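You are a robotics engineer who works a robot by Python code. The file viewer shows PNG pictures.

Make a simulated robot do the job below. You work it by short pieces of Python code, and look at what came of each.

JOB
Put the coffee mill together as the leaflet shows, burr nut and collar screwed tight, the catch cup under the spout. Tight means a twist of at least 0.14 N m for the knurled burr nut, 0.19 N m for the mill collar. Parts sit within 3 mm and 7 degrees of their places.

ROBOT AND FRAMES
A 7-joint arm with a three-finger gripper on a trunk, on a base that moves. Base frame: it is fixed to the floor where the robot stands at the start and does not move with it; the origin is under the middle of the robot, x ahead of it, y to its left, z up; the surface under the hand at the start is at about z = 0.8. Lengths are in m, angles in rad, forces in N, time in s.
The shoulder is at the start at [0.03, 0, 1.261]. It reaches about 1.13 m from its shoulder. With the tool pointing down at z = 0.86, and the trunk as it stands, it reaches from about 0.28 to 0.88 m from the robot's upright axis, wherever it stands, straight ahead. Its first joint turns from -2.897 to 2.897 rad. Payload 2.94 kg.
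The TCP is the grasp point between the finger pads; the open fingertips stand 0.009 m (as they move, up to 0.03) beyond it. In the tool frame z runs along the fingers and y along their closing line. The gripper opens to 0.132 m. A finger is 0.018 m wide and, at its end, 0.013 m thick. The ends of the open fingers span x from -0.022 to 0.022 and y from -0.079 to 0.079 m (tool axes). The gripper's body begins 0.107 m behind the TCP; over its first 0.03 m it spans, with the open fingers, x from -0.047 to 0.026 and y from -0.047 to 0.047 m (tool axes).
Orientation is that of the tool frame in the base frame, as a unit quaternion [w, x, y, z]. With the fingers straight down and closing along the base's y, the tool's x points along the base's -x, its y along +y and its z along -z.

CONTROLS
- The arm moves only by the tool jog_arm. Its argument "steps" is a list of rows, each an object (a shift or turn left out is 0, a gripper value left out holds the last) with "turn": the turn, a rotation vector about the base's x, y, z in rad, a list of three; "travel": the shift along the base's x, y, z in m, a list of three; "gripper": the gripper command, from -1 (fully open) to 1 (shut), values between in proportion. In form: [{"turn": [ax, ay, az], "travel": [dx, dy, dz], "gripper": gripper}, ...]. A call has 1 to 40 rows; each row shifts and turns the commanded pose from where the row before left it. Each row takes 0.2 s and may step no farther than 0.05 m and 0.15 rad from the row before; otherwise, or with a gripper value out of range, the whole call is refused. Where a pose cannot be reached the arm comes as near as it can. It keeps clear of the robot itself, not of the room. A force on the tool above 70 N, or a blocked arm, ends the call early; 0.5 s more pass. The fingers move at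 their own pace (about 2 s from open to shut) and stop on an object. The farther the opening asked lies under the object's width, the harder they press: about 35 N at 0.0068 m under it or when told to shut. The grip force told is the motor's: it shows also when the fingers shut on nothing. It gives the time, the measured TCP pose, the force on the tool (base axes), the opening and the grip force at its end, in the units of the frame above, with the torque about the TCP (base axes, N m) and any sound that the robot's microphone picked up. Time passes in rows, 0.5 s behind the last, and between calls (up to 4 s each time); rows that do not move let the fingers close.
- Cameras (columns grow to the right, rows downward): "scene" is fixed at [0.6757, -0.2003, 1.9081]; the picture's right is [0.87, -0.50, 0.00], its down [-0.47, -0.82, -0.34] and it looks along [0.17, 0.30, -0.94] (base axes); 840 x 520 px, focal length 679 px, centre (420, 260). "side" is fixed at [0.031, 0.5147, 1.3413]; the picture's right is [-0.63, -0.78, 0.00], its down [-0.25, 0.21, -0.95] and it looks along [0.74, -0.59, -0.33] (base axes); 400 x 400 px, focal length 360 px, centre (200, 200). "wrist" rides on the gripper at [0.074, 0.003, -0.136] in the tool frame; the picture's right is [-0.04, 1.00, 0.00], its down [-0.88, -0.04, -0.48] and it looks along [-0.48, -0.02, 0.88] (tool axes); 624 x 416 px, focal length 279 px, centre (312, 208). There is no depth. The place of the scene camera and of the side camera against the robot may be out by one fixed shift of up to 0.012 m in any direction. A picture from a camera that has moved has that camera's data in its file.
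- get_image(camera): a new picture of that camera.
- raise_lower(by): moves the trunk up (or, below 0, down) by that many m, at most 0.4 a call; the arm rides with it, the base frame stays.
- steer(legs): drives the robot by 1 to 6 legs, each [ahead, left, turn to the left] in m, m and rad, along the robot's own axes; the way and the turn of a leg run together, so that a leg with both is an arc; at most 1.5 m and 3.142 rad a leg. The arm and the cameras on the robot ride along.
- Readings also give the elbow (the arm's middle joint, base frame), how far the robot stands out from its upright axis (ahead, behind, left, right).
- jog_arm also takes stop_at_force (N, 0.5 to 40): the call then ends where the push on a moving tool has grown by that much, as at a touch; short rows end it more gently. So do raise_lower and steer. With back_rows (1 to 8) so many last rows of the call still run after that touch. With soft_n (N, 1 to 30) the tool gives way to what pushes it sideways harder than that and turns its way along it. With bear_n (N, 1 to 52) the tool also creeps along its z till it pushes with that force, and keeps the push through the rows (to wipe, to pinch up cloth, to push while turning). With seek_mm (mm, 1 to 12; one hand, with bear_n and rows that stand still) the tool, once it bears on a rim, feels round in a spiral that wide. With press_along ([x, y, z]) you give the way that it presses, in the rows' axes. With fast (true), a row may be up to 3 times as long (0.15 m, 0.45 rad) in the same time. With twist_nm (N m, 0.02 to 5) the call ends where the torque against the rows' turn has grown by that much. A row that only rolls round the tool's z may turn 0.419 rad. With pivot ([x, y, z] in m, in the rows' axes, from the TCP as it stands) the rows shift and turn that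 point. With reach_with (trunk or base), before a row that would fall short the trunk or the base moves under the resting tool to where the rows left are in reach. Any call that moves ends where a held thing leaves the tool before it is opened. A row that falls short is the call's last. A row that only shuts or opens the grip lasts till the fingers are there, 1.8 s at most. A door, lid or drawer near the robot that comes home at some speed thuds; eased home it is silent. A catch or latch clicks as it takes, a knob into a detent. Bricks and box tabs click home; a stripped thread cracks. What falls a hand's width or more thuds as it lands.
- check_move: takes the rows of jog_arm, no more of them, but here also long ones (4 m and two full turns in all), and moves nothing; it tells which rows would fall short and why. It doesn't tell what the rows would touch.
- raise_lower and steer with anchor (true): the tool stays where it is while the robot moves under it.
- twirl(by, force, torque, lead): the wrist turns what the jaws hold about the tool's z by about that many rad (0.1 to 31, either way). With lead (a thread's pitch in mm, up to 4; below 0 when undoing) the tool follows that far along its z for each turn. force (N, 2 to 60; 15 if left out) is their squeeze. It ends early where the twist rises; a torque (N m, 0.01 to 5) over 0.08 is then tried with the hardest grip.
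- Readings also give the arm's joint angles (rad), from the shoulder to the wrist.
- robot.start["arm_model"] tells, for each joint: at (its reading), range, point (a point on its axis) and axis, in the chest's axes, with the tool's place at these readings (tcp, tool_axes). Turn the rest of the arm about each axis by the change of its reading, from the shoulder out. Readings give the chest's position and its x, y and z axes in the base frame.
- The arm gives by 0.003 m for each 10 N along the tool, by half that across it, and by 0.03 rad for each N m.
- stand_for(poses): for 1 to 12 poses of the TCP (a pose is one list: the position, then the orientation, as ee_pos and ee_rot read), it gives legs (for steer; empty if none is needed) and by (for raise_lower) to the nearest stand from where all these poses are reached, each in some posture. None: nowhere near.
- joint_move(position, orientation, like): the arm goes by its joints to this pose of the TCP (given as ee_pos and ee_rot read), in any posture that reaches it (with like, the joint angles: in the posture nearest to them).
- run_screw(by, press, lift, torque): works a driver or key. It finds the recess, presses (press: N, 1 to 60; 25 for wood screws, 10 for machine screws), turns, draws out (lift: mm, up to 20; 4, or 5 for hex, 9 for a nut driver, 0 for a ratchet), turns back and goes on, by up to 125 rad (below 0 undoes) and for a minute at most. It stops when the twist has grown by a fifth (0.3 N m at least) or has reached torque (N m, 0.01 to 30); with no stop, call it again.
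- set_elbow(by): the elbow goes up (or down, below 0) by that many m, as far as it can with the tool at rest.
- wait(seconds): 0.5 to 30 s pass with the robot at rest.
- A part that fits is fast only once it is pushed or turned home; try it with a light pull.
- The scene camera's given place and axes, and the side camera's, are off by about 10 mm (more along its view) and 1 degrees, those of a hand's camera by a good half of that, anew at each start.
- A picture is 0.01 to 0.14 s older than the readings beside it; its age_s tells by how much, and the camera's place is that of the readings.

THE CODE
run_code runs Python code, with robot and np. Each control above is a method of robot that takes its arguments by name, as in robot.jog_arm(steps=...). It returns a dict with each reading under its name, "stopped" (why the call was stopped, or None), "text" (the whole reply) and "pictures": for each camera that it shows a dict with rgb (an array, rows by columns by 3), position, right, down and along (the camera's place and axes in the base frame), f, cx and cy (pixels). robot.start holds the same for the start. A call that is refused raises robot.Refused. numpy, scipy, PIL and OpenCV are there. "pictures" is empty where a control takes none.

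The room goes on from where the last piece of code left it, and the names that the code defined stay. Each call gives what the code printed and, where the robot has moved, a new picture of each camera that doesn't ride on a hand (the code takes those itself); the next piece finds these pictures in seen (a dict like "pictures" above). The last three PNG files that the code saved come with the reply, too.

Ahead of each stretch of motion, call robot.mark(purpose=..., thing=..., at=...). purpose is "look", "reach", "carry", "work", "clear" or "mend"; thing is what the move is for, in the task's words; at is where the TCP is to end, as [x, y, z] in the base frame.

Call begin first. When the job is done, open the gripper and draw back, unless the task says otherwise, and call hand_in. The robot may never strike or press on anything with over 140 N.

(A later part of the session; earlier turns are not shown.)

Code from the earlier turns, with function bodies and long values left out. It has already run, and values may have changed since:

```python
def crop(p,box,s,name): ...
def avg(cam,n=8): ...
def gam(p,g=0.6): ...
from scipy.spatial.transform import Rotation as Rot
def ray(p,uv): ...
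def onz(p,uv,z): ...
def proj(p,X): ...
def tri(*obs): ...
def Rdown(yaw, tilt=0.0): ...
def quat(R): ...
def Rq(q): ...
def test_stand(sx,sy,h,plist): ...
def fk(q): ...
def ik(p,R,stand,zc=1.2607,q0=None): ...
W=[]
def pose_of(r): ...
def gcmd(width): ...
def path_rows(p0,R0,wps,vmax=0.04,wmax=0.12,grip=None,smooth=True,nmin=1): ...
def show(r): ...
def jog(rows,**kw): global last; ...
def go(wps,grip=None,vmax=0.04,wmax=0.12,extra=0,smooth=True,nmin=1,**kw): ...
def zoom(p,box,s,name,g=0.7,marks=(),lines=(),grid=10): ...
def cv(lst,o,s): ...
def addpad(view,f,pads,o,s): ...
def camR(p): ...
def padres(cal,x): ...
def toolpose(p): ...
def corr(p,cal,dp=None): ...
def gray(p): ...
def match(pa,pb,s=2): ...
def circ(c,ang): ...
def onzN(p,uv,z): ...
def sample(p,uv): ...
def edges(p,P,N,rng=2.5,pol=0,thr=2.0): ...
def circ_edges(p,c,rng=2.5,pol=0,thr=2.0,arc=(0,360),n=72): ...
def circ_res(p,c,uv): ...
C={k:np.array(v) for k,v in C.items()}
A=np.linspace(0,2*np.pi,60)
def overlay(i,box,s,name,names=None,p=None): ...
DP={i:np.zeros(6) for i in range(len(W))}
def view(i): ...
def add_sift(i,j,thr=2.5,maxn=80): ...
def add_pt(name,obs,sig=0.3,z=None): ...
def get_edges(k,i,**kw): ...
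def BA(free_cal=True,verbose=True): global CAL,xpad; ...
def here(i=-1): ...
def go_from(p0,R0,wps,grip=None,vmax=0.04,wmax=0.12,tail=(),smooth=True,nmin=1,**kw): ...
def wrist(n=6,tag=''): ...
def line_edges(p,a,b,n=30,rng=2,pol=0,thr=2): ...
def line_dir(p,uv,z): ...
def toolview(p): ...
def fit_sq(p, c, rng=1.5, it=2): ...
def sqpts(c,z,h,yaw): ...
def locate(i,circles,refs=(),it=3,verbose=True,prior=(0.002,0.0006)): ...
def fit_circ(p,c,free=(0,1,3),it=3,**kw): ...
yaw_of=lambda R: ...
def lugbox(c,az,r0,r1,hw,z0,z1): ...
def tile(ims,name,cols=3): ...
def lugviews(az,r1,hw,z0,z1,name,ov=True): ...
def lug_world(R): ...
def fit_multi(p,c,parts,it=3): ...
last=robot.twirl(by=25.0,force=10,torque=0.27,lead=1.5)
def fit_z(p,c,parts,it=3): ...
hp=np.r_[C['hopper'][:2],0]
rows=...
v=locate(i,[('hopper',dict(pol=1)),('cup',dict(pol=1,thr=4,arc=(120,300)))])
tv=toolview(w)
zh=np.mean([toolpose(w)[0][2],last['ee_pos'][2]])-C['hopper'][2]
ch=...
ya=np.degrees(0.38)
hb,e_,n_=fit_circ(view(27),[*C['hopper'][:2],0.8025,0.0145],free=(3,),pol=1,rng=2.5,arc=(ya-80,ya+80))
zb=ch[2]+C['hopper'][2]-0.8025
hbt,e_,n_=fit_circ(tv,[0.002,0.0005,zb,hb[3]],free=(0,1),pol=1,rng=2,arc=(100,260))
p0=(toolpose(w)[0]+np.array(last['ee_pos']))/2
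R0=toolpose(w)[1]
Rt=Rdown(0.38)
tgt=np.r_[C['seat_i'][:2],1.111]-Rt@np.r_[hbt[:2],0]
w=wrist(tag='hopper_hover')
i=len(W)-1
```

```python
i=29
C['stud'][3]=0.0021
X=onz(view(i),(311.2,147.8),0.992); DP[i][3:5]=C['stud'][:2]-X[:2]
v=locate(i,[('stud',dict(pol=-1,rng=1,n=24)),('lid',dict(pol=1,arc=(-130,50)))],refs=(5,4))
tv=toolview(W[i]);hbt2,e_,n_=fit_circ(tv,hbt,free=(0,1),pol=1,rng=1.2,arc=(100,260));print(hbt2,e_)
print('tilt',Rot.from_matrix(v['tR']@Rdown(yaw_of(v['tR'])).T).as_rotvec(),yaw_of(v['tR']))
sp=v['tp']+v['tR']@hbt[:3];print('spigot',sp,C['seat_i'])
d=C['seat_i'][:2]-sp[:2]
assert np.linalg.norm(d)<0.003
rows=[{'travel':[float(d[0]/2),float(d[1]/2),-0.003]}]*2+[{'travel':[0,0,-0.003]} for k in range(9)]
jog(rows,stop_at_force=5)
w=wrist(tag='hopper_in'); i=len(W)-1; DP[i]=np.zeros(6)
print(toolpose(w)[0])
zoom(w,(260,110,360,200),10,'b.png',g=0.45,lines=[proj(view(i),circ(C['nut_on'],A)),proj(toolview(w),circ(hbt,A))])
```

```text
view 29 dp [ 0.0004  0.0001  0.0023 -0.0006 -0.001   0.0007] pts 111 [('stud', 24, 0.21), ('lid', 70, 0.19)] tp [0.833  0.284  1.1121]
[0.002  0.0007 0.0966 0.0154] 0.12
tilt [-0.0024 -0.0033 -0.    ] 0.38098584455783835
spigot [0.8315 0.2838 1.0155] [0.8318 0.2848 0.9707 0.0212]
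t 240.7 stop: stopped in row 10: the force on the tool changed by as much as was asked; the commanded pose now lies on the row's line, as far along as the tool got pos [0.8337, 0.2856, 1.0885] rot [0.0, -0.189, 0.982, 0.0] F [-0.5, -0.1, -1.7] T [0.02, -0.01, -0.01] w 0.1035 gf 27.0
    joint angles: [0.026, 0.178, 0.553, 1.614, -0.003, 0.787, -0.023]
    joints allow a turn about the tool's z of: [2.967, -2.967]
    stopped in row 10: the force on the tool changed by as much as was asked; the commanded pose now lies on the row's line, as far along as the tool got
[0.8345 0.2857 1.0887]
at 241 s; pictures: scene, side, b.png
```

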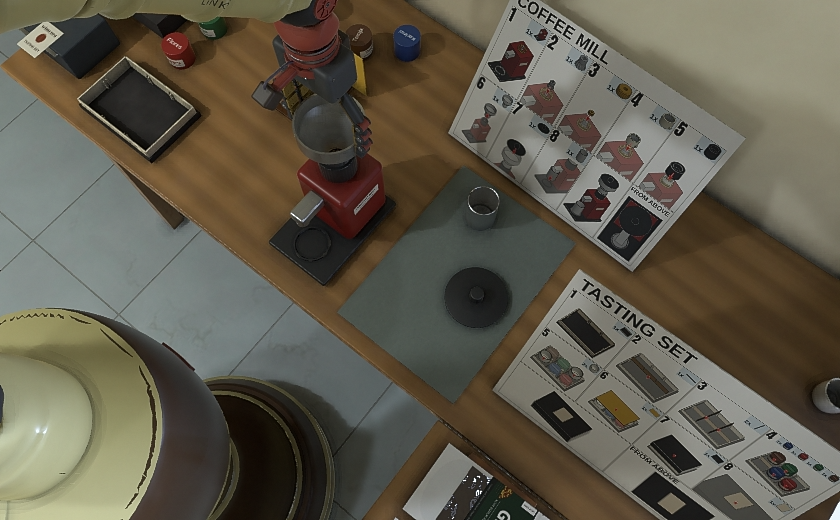

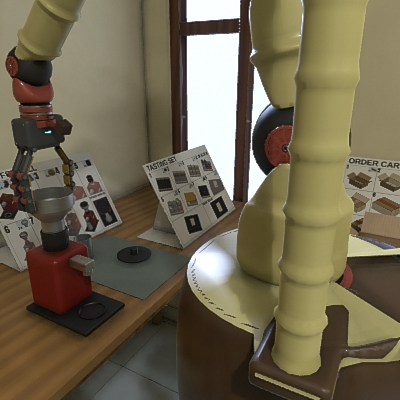

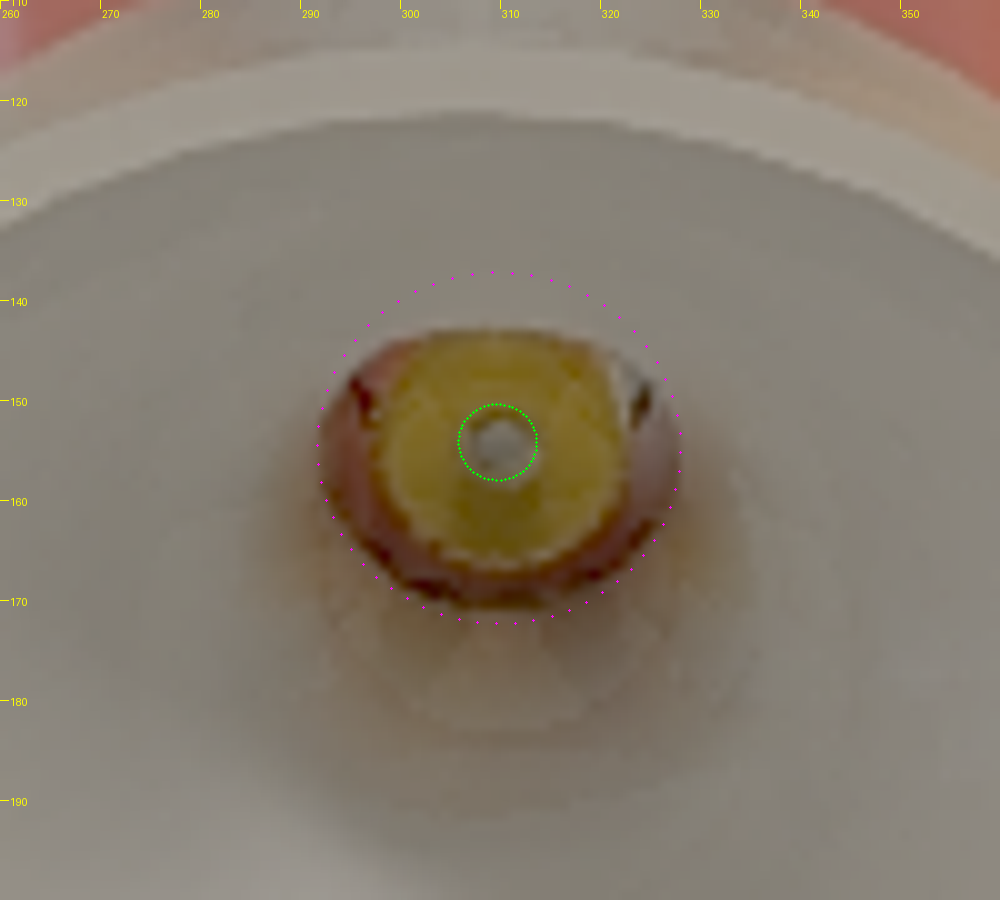

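```python
robot.mark(purpose='work',thing='hopper',at=[0.8335,0.285,1.086])
jog([{}]*6,bear_n=18)
w=wrist(tag='hopper_press'); i=len(W)-1; DP[i]=np.zeros(6)
v=locate(i,[('lid',dict(pol=1,arc=(-130,50)))],refs=(5,4))
print('tilt',Rot.from_matrix(v['tR']@Rdown(yaw_of(v['tR'])).T).as_rotvec())
HP=[(C['hopper'][3],0,dict(pol=1,rng=2.5,arc=(-70,70))),(C['hopper'][3],0,dict(pol=1,rng=2.5,arc=(110,250)))]
tv=toolview(w); c_,e_=fit_multi(tv,ch,HP); print(c_,e_,'top',v['tp']+v['tR']@c_)
v30=locate(30,[('lid',dict(pol=1,arc=(-130,50)))],refs=(5,4)); c_,e_=fit_multi(toolview(W[30]),ch,HP); print(c_,e_,'top before',v30['tp']+v30['tR']@c_)
sd=avg('side',4); crop(gam(sd,.6),(20,170,100,270),11,'a.png')
zoom(w,(260,110,360,200),10,'b.png',g=0.45,lines=[proj(view(i),circ(C['nut_on'],A)),proj(toolview(w),circ(hbt,A))])
```

```text
t 242.0 stop: None pos [0.8337, 0.2851, 1.0885] rot [0.001, -0.189, 0.982, -0.001] F [-4.9, -3.2, 17.3] T [-0.12, 0.11, 0.02] w 0.1035 gf 28.3
    mean force: [-4.0, -2.15, 14.18]
    joint angles: [0.024, 0.19, 0.553, 1.604, -0.007, 0.789, -0.019]
    joints allow a turn about the tool's z of: [2.967, -2.967]
view 31 dp [ 0.0008 -0.0005  0.0016  0.0016  0.0006 -0.0002] pts 125 [('lid', 72, 0.26)] tp [0.8341 0.2848 1.0874]
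tilt [-0.0057 -0.0029 -0.    ]
[ 0.002   0.0004 -0.0038] 0.19 top [0.832  0.2845 1.0913]
view 30 dp [-0.0006  0.0003  0.0009 -0.0003 -0.0003 -0.    ] pts 123 [('lid', 70, 0.2)] tp [0.8343 0.2854 1.0886]
[ 0.0016  0.0005 -0.0026] 0.24 top before [0.8326 0.2852 1.0912]
at 242 s; pictures: scene, side, a.png, b.png
```

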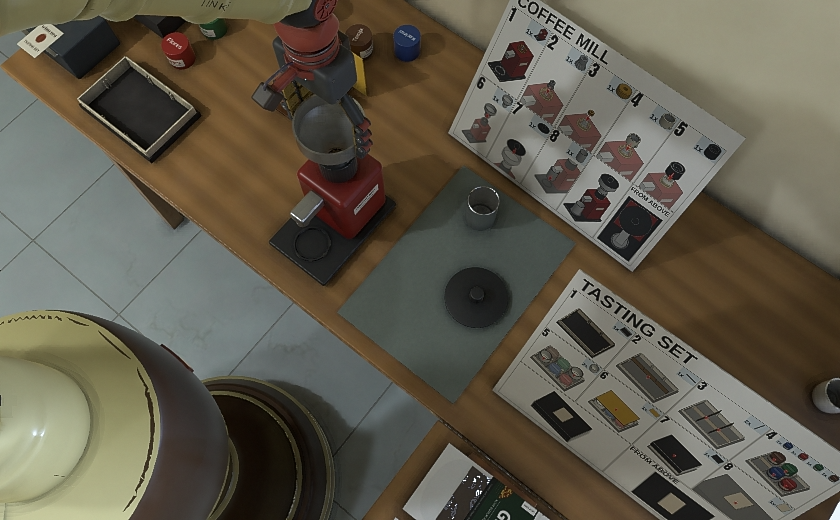

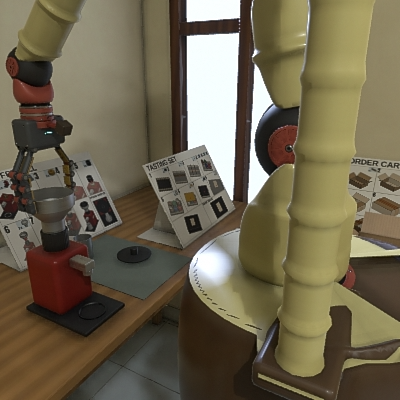

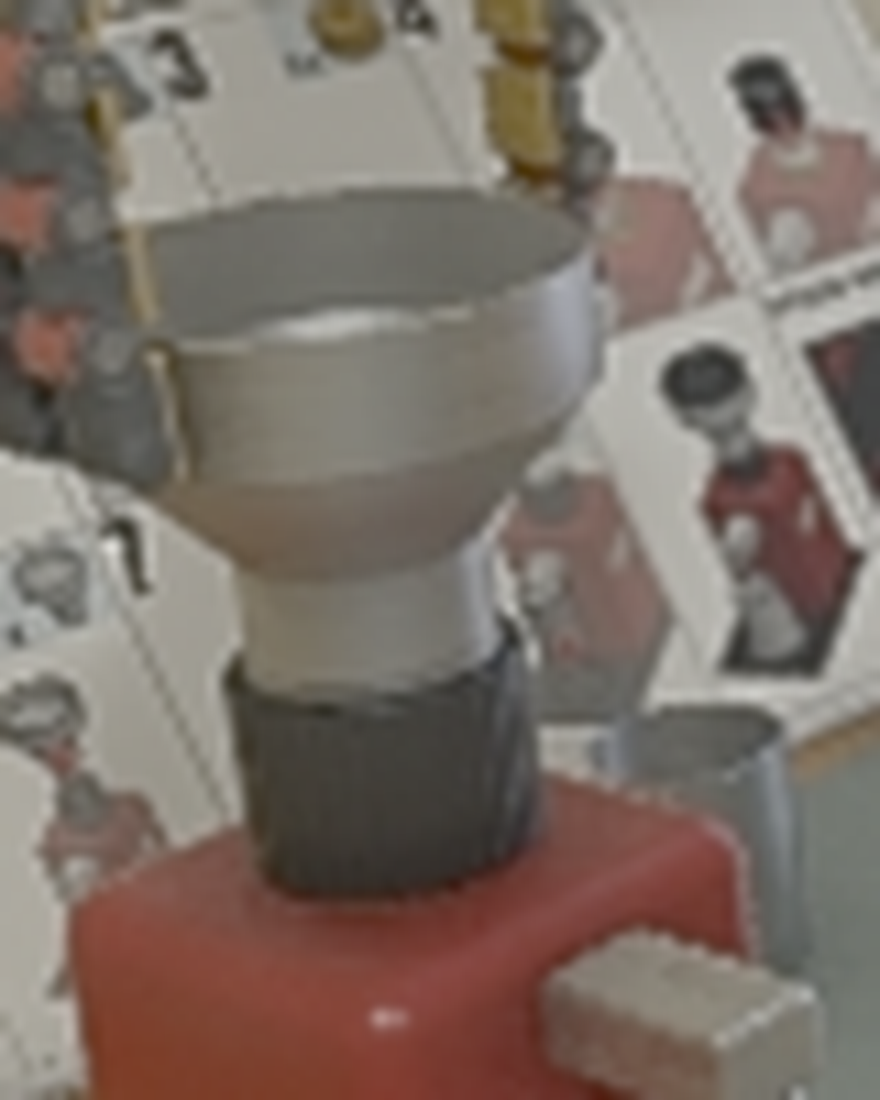

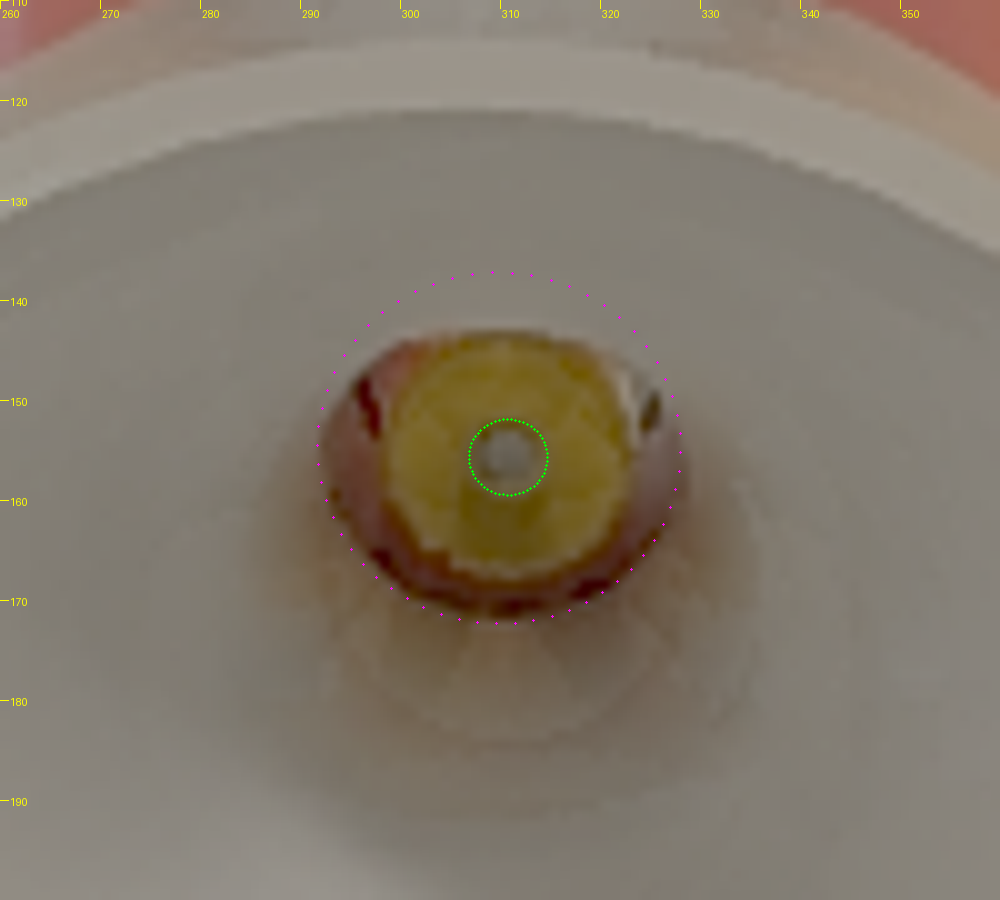

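```python
hx,hy=C['hopper'][:2]
def necks(rn,zs,name):
    ims=[]
    for j,box,s in ((2,(290,340,350,390),11),(3,(285,365,350,416),10),(26,(35,140,90,195),11),(16,(25,260,105,330),8),(15,(298,300,348,345),12),(5,(100,190,145,235),13)):
        ims.append(zoom(W[j],box,s,None,g=0.5,lines=[proj(view(j),circ([hx,hy,zs,rn],A)),proj(view(j),circ([hx,hy,0.8025,0.0178],A))],grid=10))
    tile(ims,name,2)
necks(0.025,0.8145,'a.png')
```

```text
at 242 s; pictures: a.png
```

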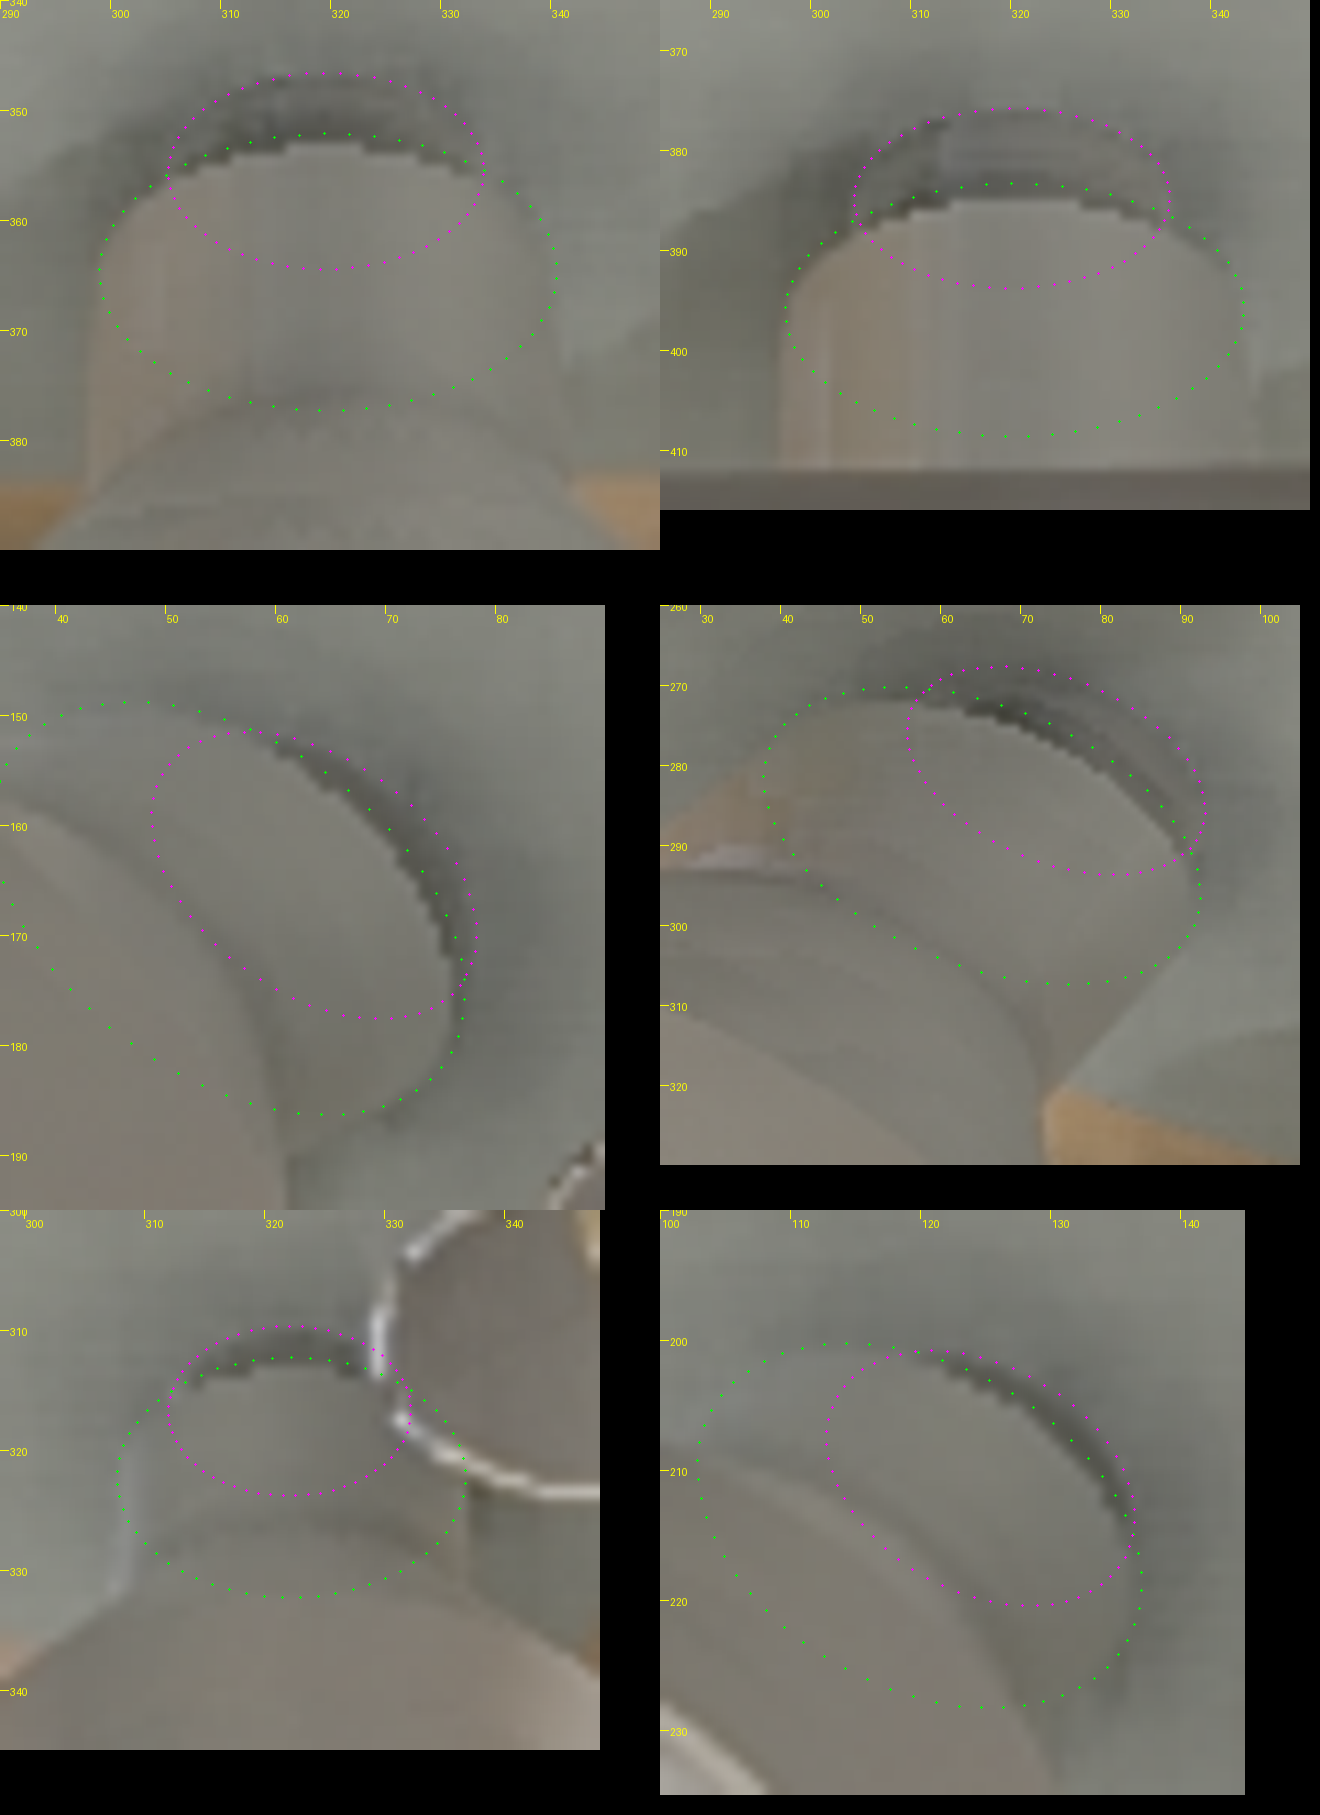

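```python
jog([{}]*5,bear_n=30)
w=wrist(tag='hopper_press2'); i=len(W)-1; DP[i]=np.zeros(6)
v=locate(i,[('lid',dict(pol=1,arc=(-130,50)))],refs=(5,4))
print('tilt',Rot.from_matrix(v['tR']@Rdown(yaw_of(v['tR'])).T).as_rotvec())
tv=toolview(w); c_,e_=fit_multi(tv,c_,HP); print(c_,e_,'top',v['tp']+v['tR']@c_)
print(fit_circ(v,C['stud'],free=(0,1),pol=-1,rng=1.2,n=24))
```

```text
t 243.2 stop: None pos [0.8347, 0.2855, 1.0821] rot [0.002, -0.191, 0.982, 0.002] F [-7.6, -1.2, 29.3] T [0.08, 0.33, 0.12] w 0.1035 gf 27.6
    mean force: [-5.76, -1.78, 21.98]
    joint angles: [0.03, 0.202, 0.557, 1.597, 0.003, 0.782, -0.033]
    joints allow a turn about the tool's z of: [2.967, -2.967]
view 32 dp [ 0.     -0.0019 -0.0004 -0.001  -0.0005 -0.0001] pts 126 [('lid', 72, 0.23)] tp [0.8349 0.2848 1.0827]
tilt [ 0.0014 -0.0021  0.    ]
[ 0.0026  0.0005 -0.0085] 0.14 top [0.8323 0.2843 1.0911]
(array([0.832 , 0.2851, 0.992 , 0.0021]), 0.38, 19)
at 243 s; pictures: scene, side
```

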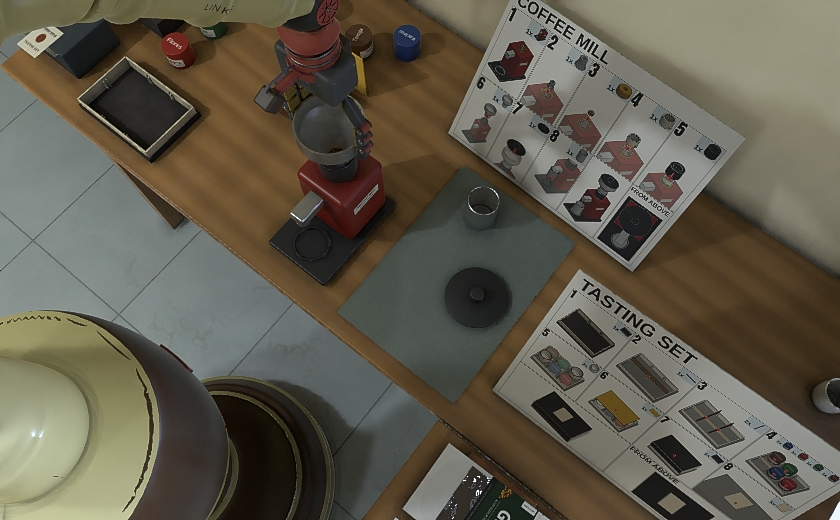

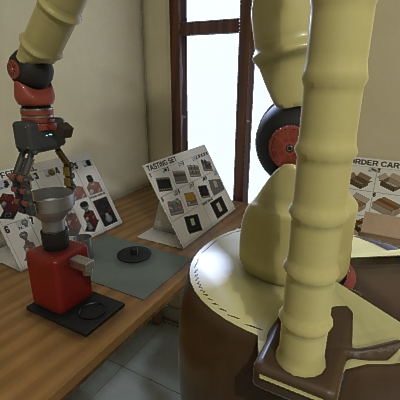

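```python
robot.mark(purpose='clear',thing='hopper',at=[0.833,0.285,1.15])
jog([{'travel':[-0.0003,0,0.002]},{'travel':[-0.0003,0,0.002]}])
```

```text
t 243.8 stop: None pos [0.8349, 0.2856, 1.0821] rot [0.002, -0.191, 0.982, 0.002] F [-3.6, -0.7, 20.2] T [0.09, 0.22, 0.03] w 0.1035 gf 27.5
    joint angles: [0.028, 0.197, 0.557, 1.602, 0.002, 0.78, -0.03]
    joints allow a turn about the tool's z of: [2.967, -2.967]
at 244 s; pictures: scene, side
```

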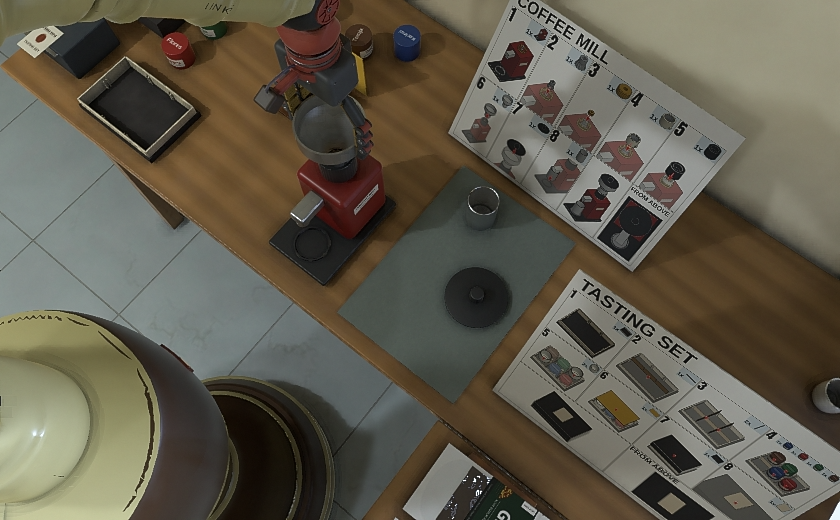

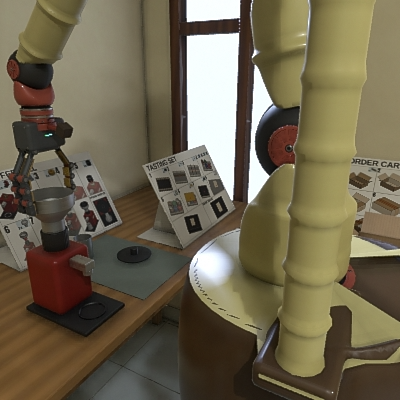

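```python
jog([{'travel':[-0.0002,0,0.0037]},{'travel':[-0.0002,0,0.0037]},{},{'gripper':gcmd(0.122)}])
robot.mark(purpose='reach',thing='hopper lid',at=[0.9417,0.0262,0.844])
p0,R0=pose_of(last)
lp=np.r_[C['lid'][:2],0]
rows=path_rows(p0,R0,[([0.834,0.285,1.15],Rdown(0.38)),([0.885,0.165,1.15],None),([0.938,0.04,1.06],None),(lp+[0,0,0.97],None),(lp+[0,0,0.885],None)],vmax=0.035)
rows[5]['gripper']=gcmd(0.04)
print(np.round(p0+np.cumsum([r['travel'] for r in rows],0),3)[:9])
jog(rows)
w=wrist(tag='lid_near'); crop(w,(0,0,624,416),2,'a.png'); i=len(W)-1
v=locate(i,[('lid',dict(pol=1,arc=(-70,10))),('lid',dict(pol=1,arc=(150,250))),('cup',dict(pol=1,thr=4,arc=(120,200)))])
print('tilt',Rot.from_matrix(v['tR']@Rdown(yaw_of(v['tR'])).T).as_rotvec(),yaw_of(v['tR']))
C['knob']=np.r_[C['lid'][:2],0.8295,0.0112]
overlay(i,(220,80,400,250),6,'b.png',p=v,names=['lid','knob'])
```

```text
t 245.3 stop: None pos [0.8326, 0.2849, 1.0816] rot [0.003, -0.19, 0.982, 0.0] F [-0.6, 0.4, 1.0] T [-0.02, -0.01, -0.01] w 0.1218 gf 0.0
    mean force: [0.53, 0.17, 1.74]
    joint angles: [0.026, 0.183, 0.562, 1.616, 0.0, 0.771, -0.026]
    joints allow a turn about the tool's z of: [2.967, -2.967]
[[0.833 0.285 1.093]
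 [0.833 0.285 1.118]
 [0.837 0.277 1.143]
 [0.847 0.253 1.15 ]
 [0.86  0.223 1.15 ]
 [0.873 0.192 1.15 ]
 [0.886 0.163 1.144]
 [0.897 0.137 1.13 ]
 [0.908 0.111 1.111]]
t 250.0 stop: None pos [0.9412, 0.0262, 0.8842] rot [-0.002, -0.189, 0.982, 0.001] F [0.4, 1.6, -0.1] T [0.0, 0.0, -0.01] w 0.0401 gf 0.0
    joint angles: [0.492, 0.632, 0.607, 1.312, 0.005, 0.588, -0.492]
    joints allow a turn about the tool's z of: [3.491, -2.443]
view 33 dp [ 0.0058  0.0004 -0.0001  0.0009 -0.0007 -0.0013] pts 0 [('lid', 55, 0.45), ('lid', 70, 0.25), ('cup', 25, 0.48)] tp [0.9418 0.0256 0.8826]
tilt [ 0.0059  0.0038 -0.    ] 0.37693717894041273
at 250 s; pictures: scene, side, a.png, b.png
```

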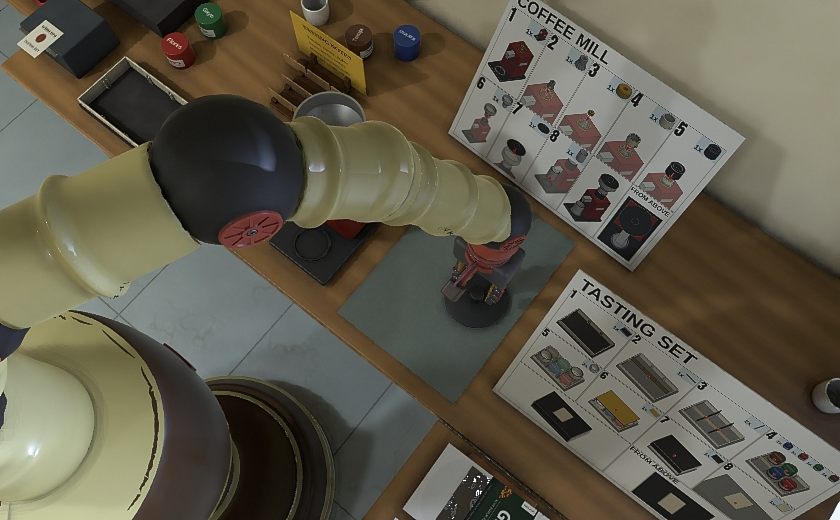

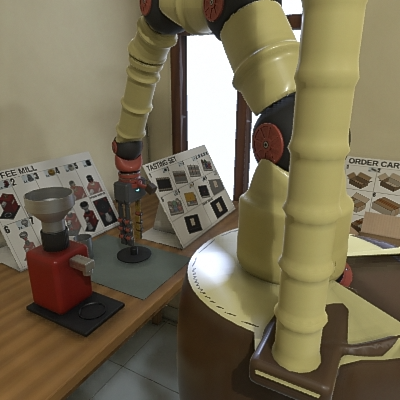

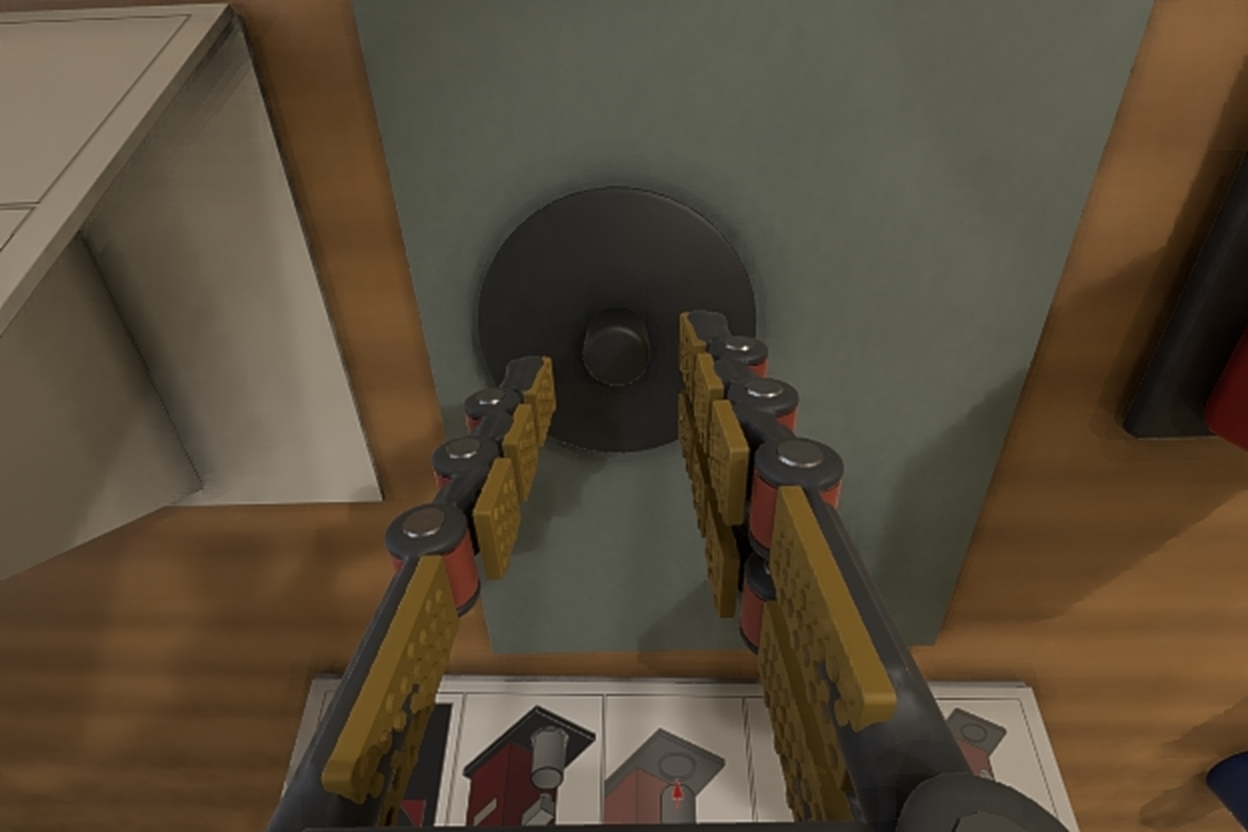

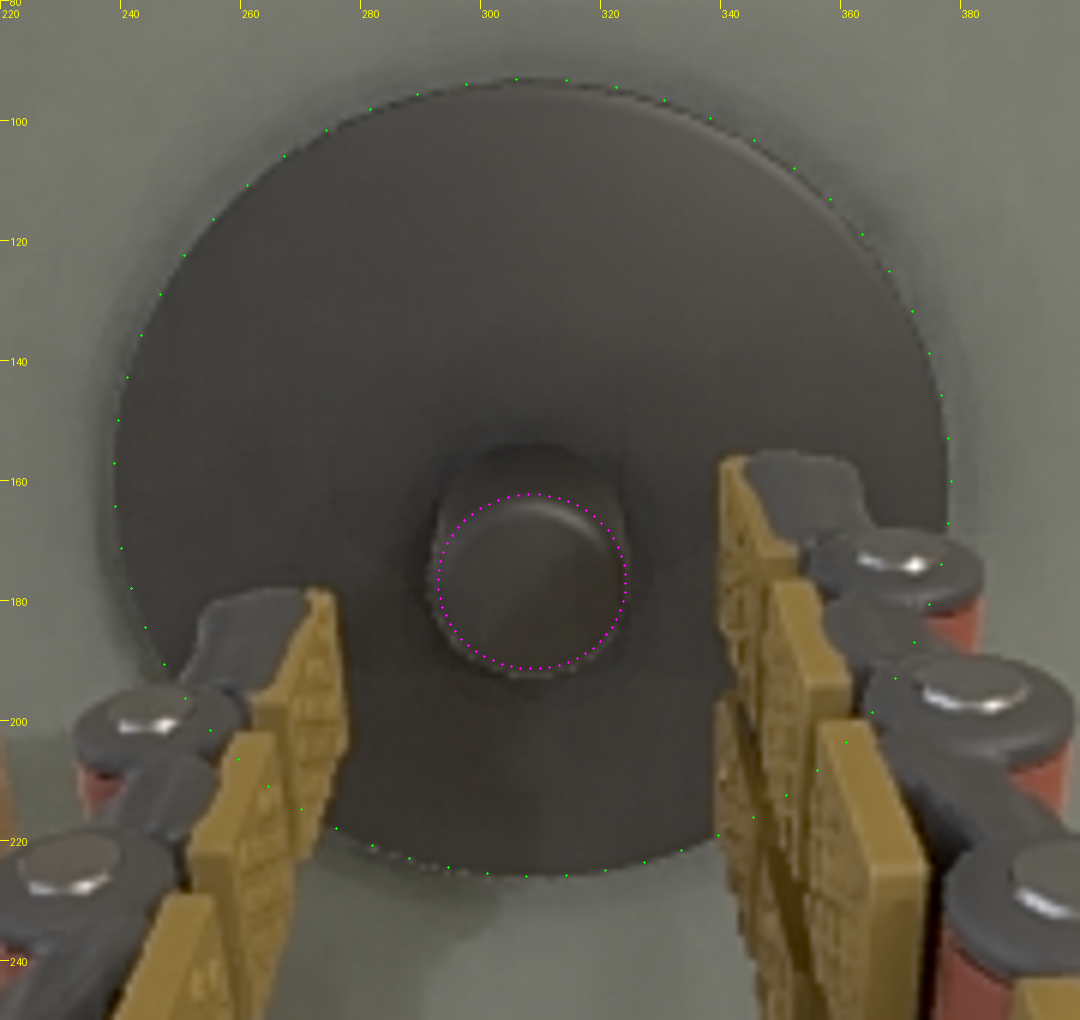

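```python
DP[33]=np.zeros(6)
v=locate(33,[('lid',dict(pol=1,arc=(-5,45))),('lid',dict(pol=1,arc=(130,300)))],refs=(27,))
p0=v['tp'].copy();p0[2]=0.8835;R0=Rq(last['ee_rot'])
Rt=Rdown(0.38); tgt=np.r_[C['lid'][:2],0.8452]-Rt@np.array([0.0006,0.0005,0])
go_from(p0,R0,[(tgt,Rt)],vmax=0.014,tail=[{},{'gripper':gcmd(0.016)},{}])
w=wrist(tag='lid_grip'); i=len(W)-1; DP[i]=np.zeros(6); tv=toolview(w)
zl=np.mean([toolpose(w)[0][2],last['ee_pos'][2]])-C['lid'][2]
LP=[(C['lid'][3],0,dict(pol=1,rng=2.5,arc=(-95,70))),(C['lid'][3],0,dict(pol=1,rng=2.5,arc=(170,190),n=10))]
cl,e_=fit_multi(tv,[0.0006,0.0005,zl],LP); print(zl,cl,e_)
zoom(w,(210,90,410,270),6,'b.png',lines=[proj(tv,circ([*cl,C['lid'][3]],A)),proj(tv,circ([*cl[:2],cl[2]-0.021,0.012],A))])
```

```text
view 33 dp [-0.0001  0.0005 -0.      0.0009 -0.0002 -0.0013] pts 0 [('lid', 72, 0.21), ('lid', 71, 0.28)] tp [0.9417 0.026  0.8826]
t 252.7 stop: None pos [0.9411, 0.0255, 0.8447] rot [-0.001, -0.19, 0.982, -0.001] F [-0.1, 0.7, -0.2] T [-0.04, -0.04, 0.01] w 0.0227 gf 30.2
    mean force: [-0.1, 0.11, -0.08]
    joint angles: [0.49, 0.696, 0.62, 1.276, -0.002, 0.545, -0.485]
    joints allow a turn about the tool's z of: [3.491, -2.443]
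0.035303601648449257 [0.0003 0.0007 0.0351] 0.26
at 253 s; pictures: scene, side, b.png
```

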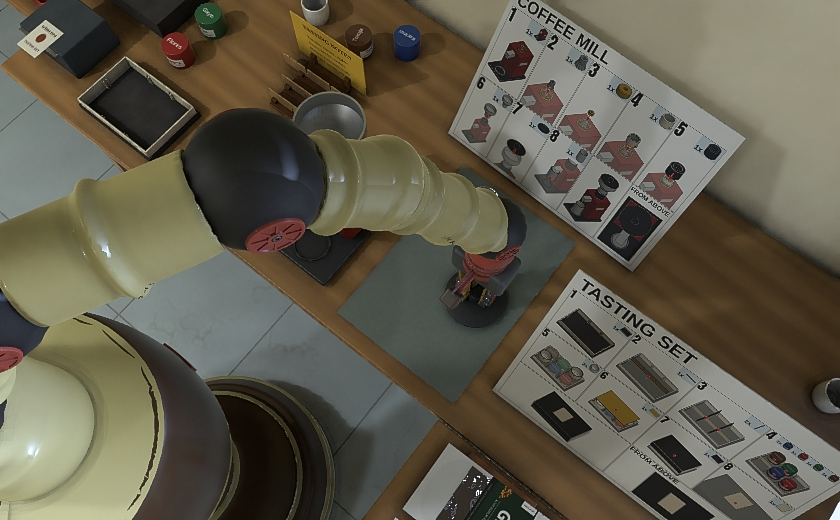

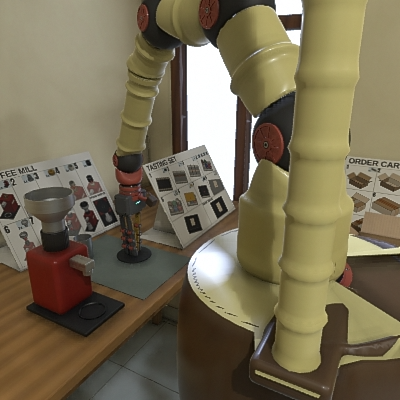

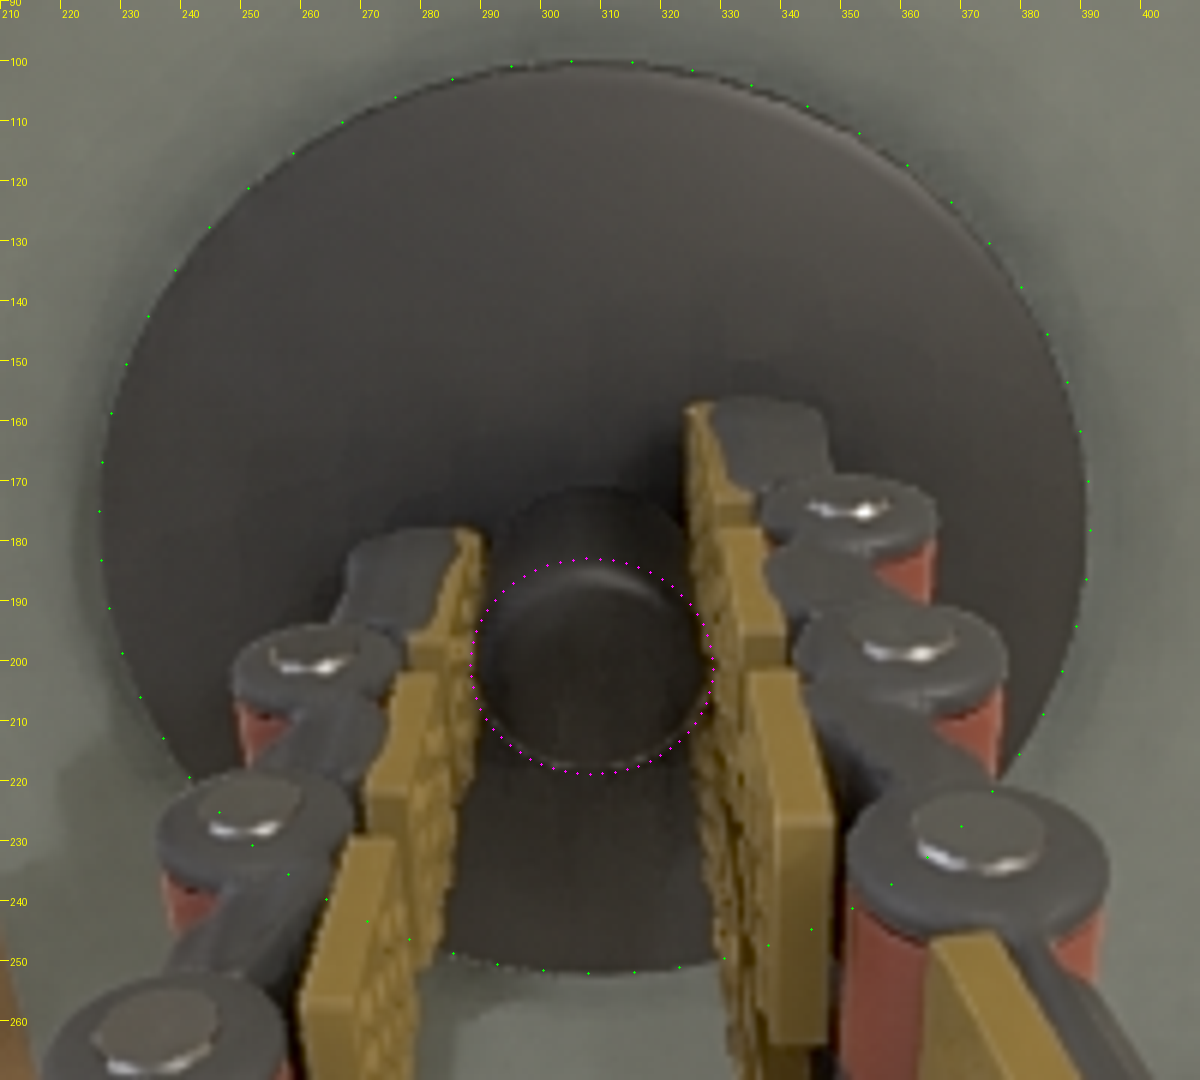

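```python
robot.mark(purpose='carry',thing='hopper lid',at=[0.832,0.2847,1.129])
p0=(toolpose(w)[0]+np.array(last['ee_pos']))/2;R0=toolpose(w)[1]
HT=np.array([0.832,0.2847])
Rt=Rdown(0.38); tgt=np.r_[HT,1.147]-Rt@np.r_[cl[:2],0]
go_from(p0,R0,[([0.94,0.03,0.93],Rt),([0.905,0.11,1.15],Rt),([0.87,0.20,1.19],Rt),([tgt[0],tgt[1],1.182],Rt),(tgt,Rt)],vmax=0.035)
w=wrist(tag='lid_hover'); crop(w,(0,0,624,416),2,'a.png'); i=len(W)-1; DP[i]=np.zeros(6)
v=locate(i,[('cup',dict(pol=1,thr=4))][:0],refs=(5,4,0))
tv=toolview(w);cl2,e_=fit_multi(tv,cl,[(C['lid'][3],0,dict(rng=1.5,arc=(-95,70))),(C['lid'][3],0,dict(rng=1.5,arc=(170,190),n=10))]); print(cl2,e_)
print('tilt',Rot.from_matrix(v['tR']@Rdown(yaw_of(v['tR'])).T).as_rotvec(),'lid centre',v['tp']+v['tR']@[cl[0],cl[1],0.0425],HT)
zoom(w,(210,80,410,270),6,'b.png',lines=[proj(tv,circ([*cl,C['lid'][3]],A)),proj(v,circ([*HT,1.0645,0.052],A))])
```

```text
t 257.5 stop: None pos [0.835, 0.284, 1.1491] rot [0.005, -0.188, 0.982, 0.0] F [-0.3, 0.1, -0.4] T [0.0, 0.0, 0.0] w 0.0227 gf 30.2
    joint angles: [0.03, 0.122, 0.503, 1.606, -0.002, 0.897, -0.026]
    joints allow a turn about the tool's z of: [2.967, -2.967]
view 35 dp [-0.0005  0.0016  0.001   0.     -0.0012  0.0006] pts 257 [] tp [0.8357 0.2835 1.1478]
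[-0.0002  0.0005  0.0356] 0.42
tilt [-0.     -0.0075 -0.    ] lid centre [0.8355 0.284  1.1053] [0.832  0.2847]
at 258 s; pictures: scene, side, a.png, b.png
```

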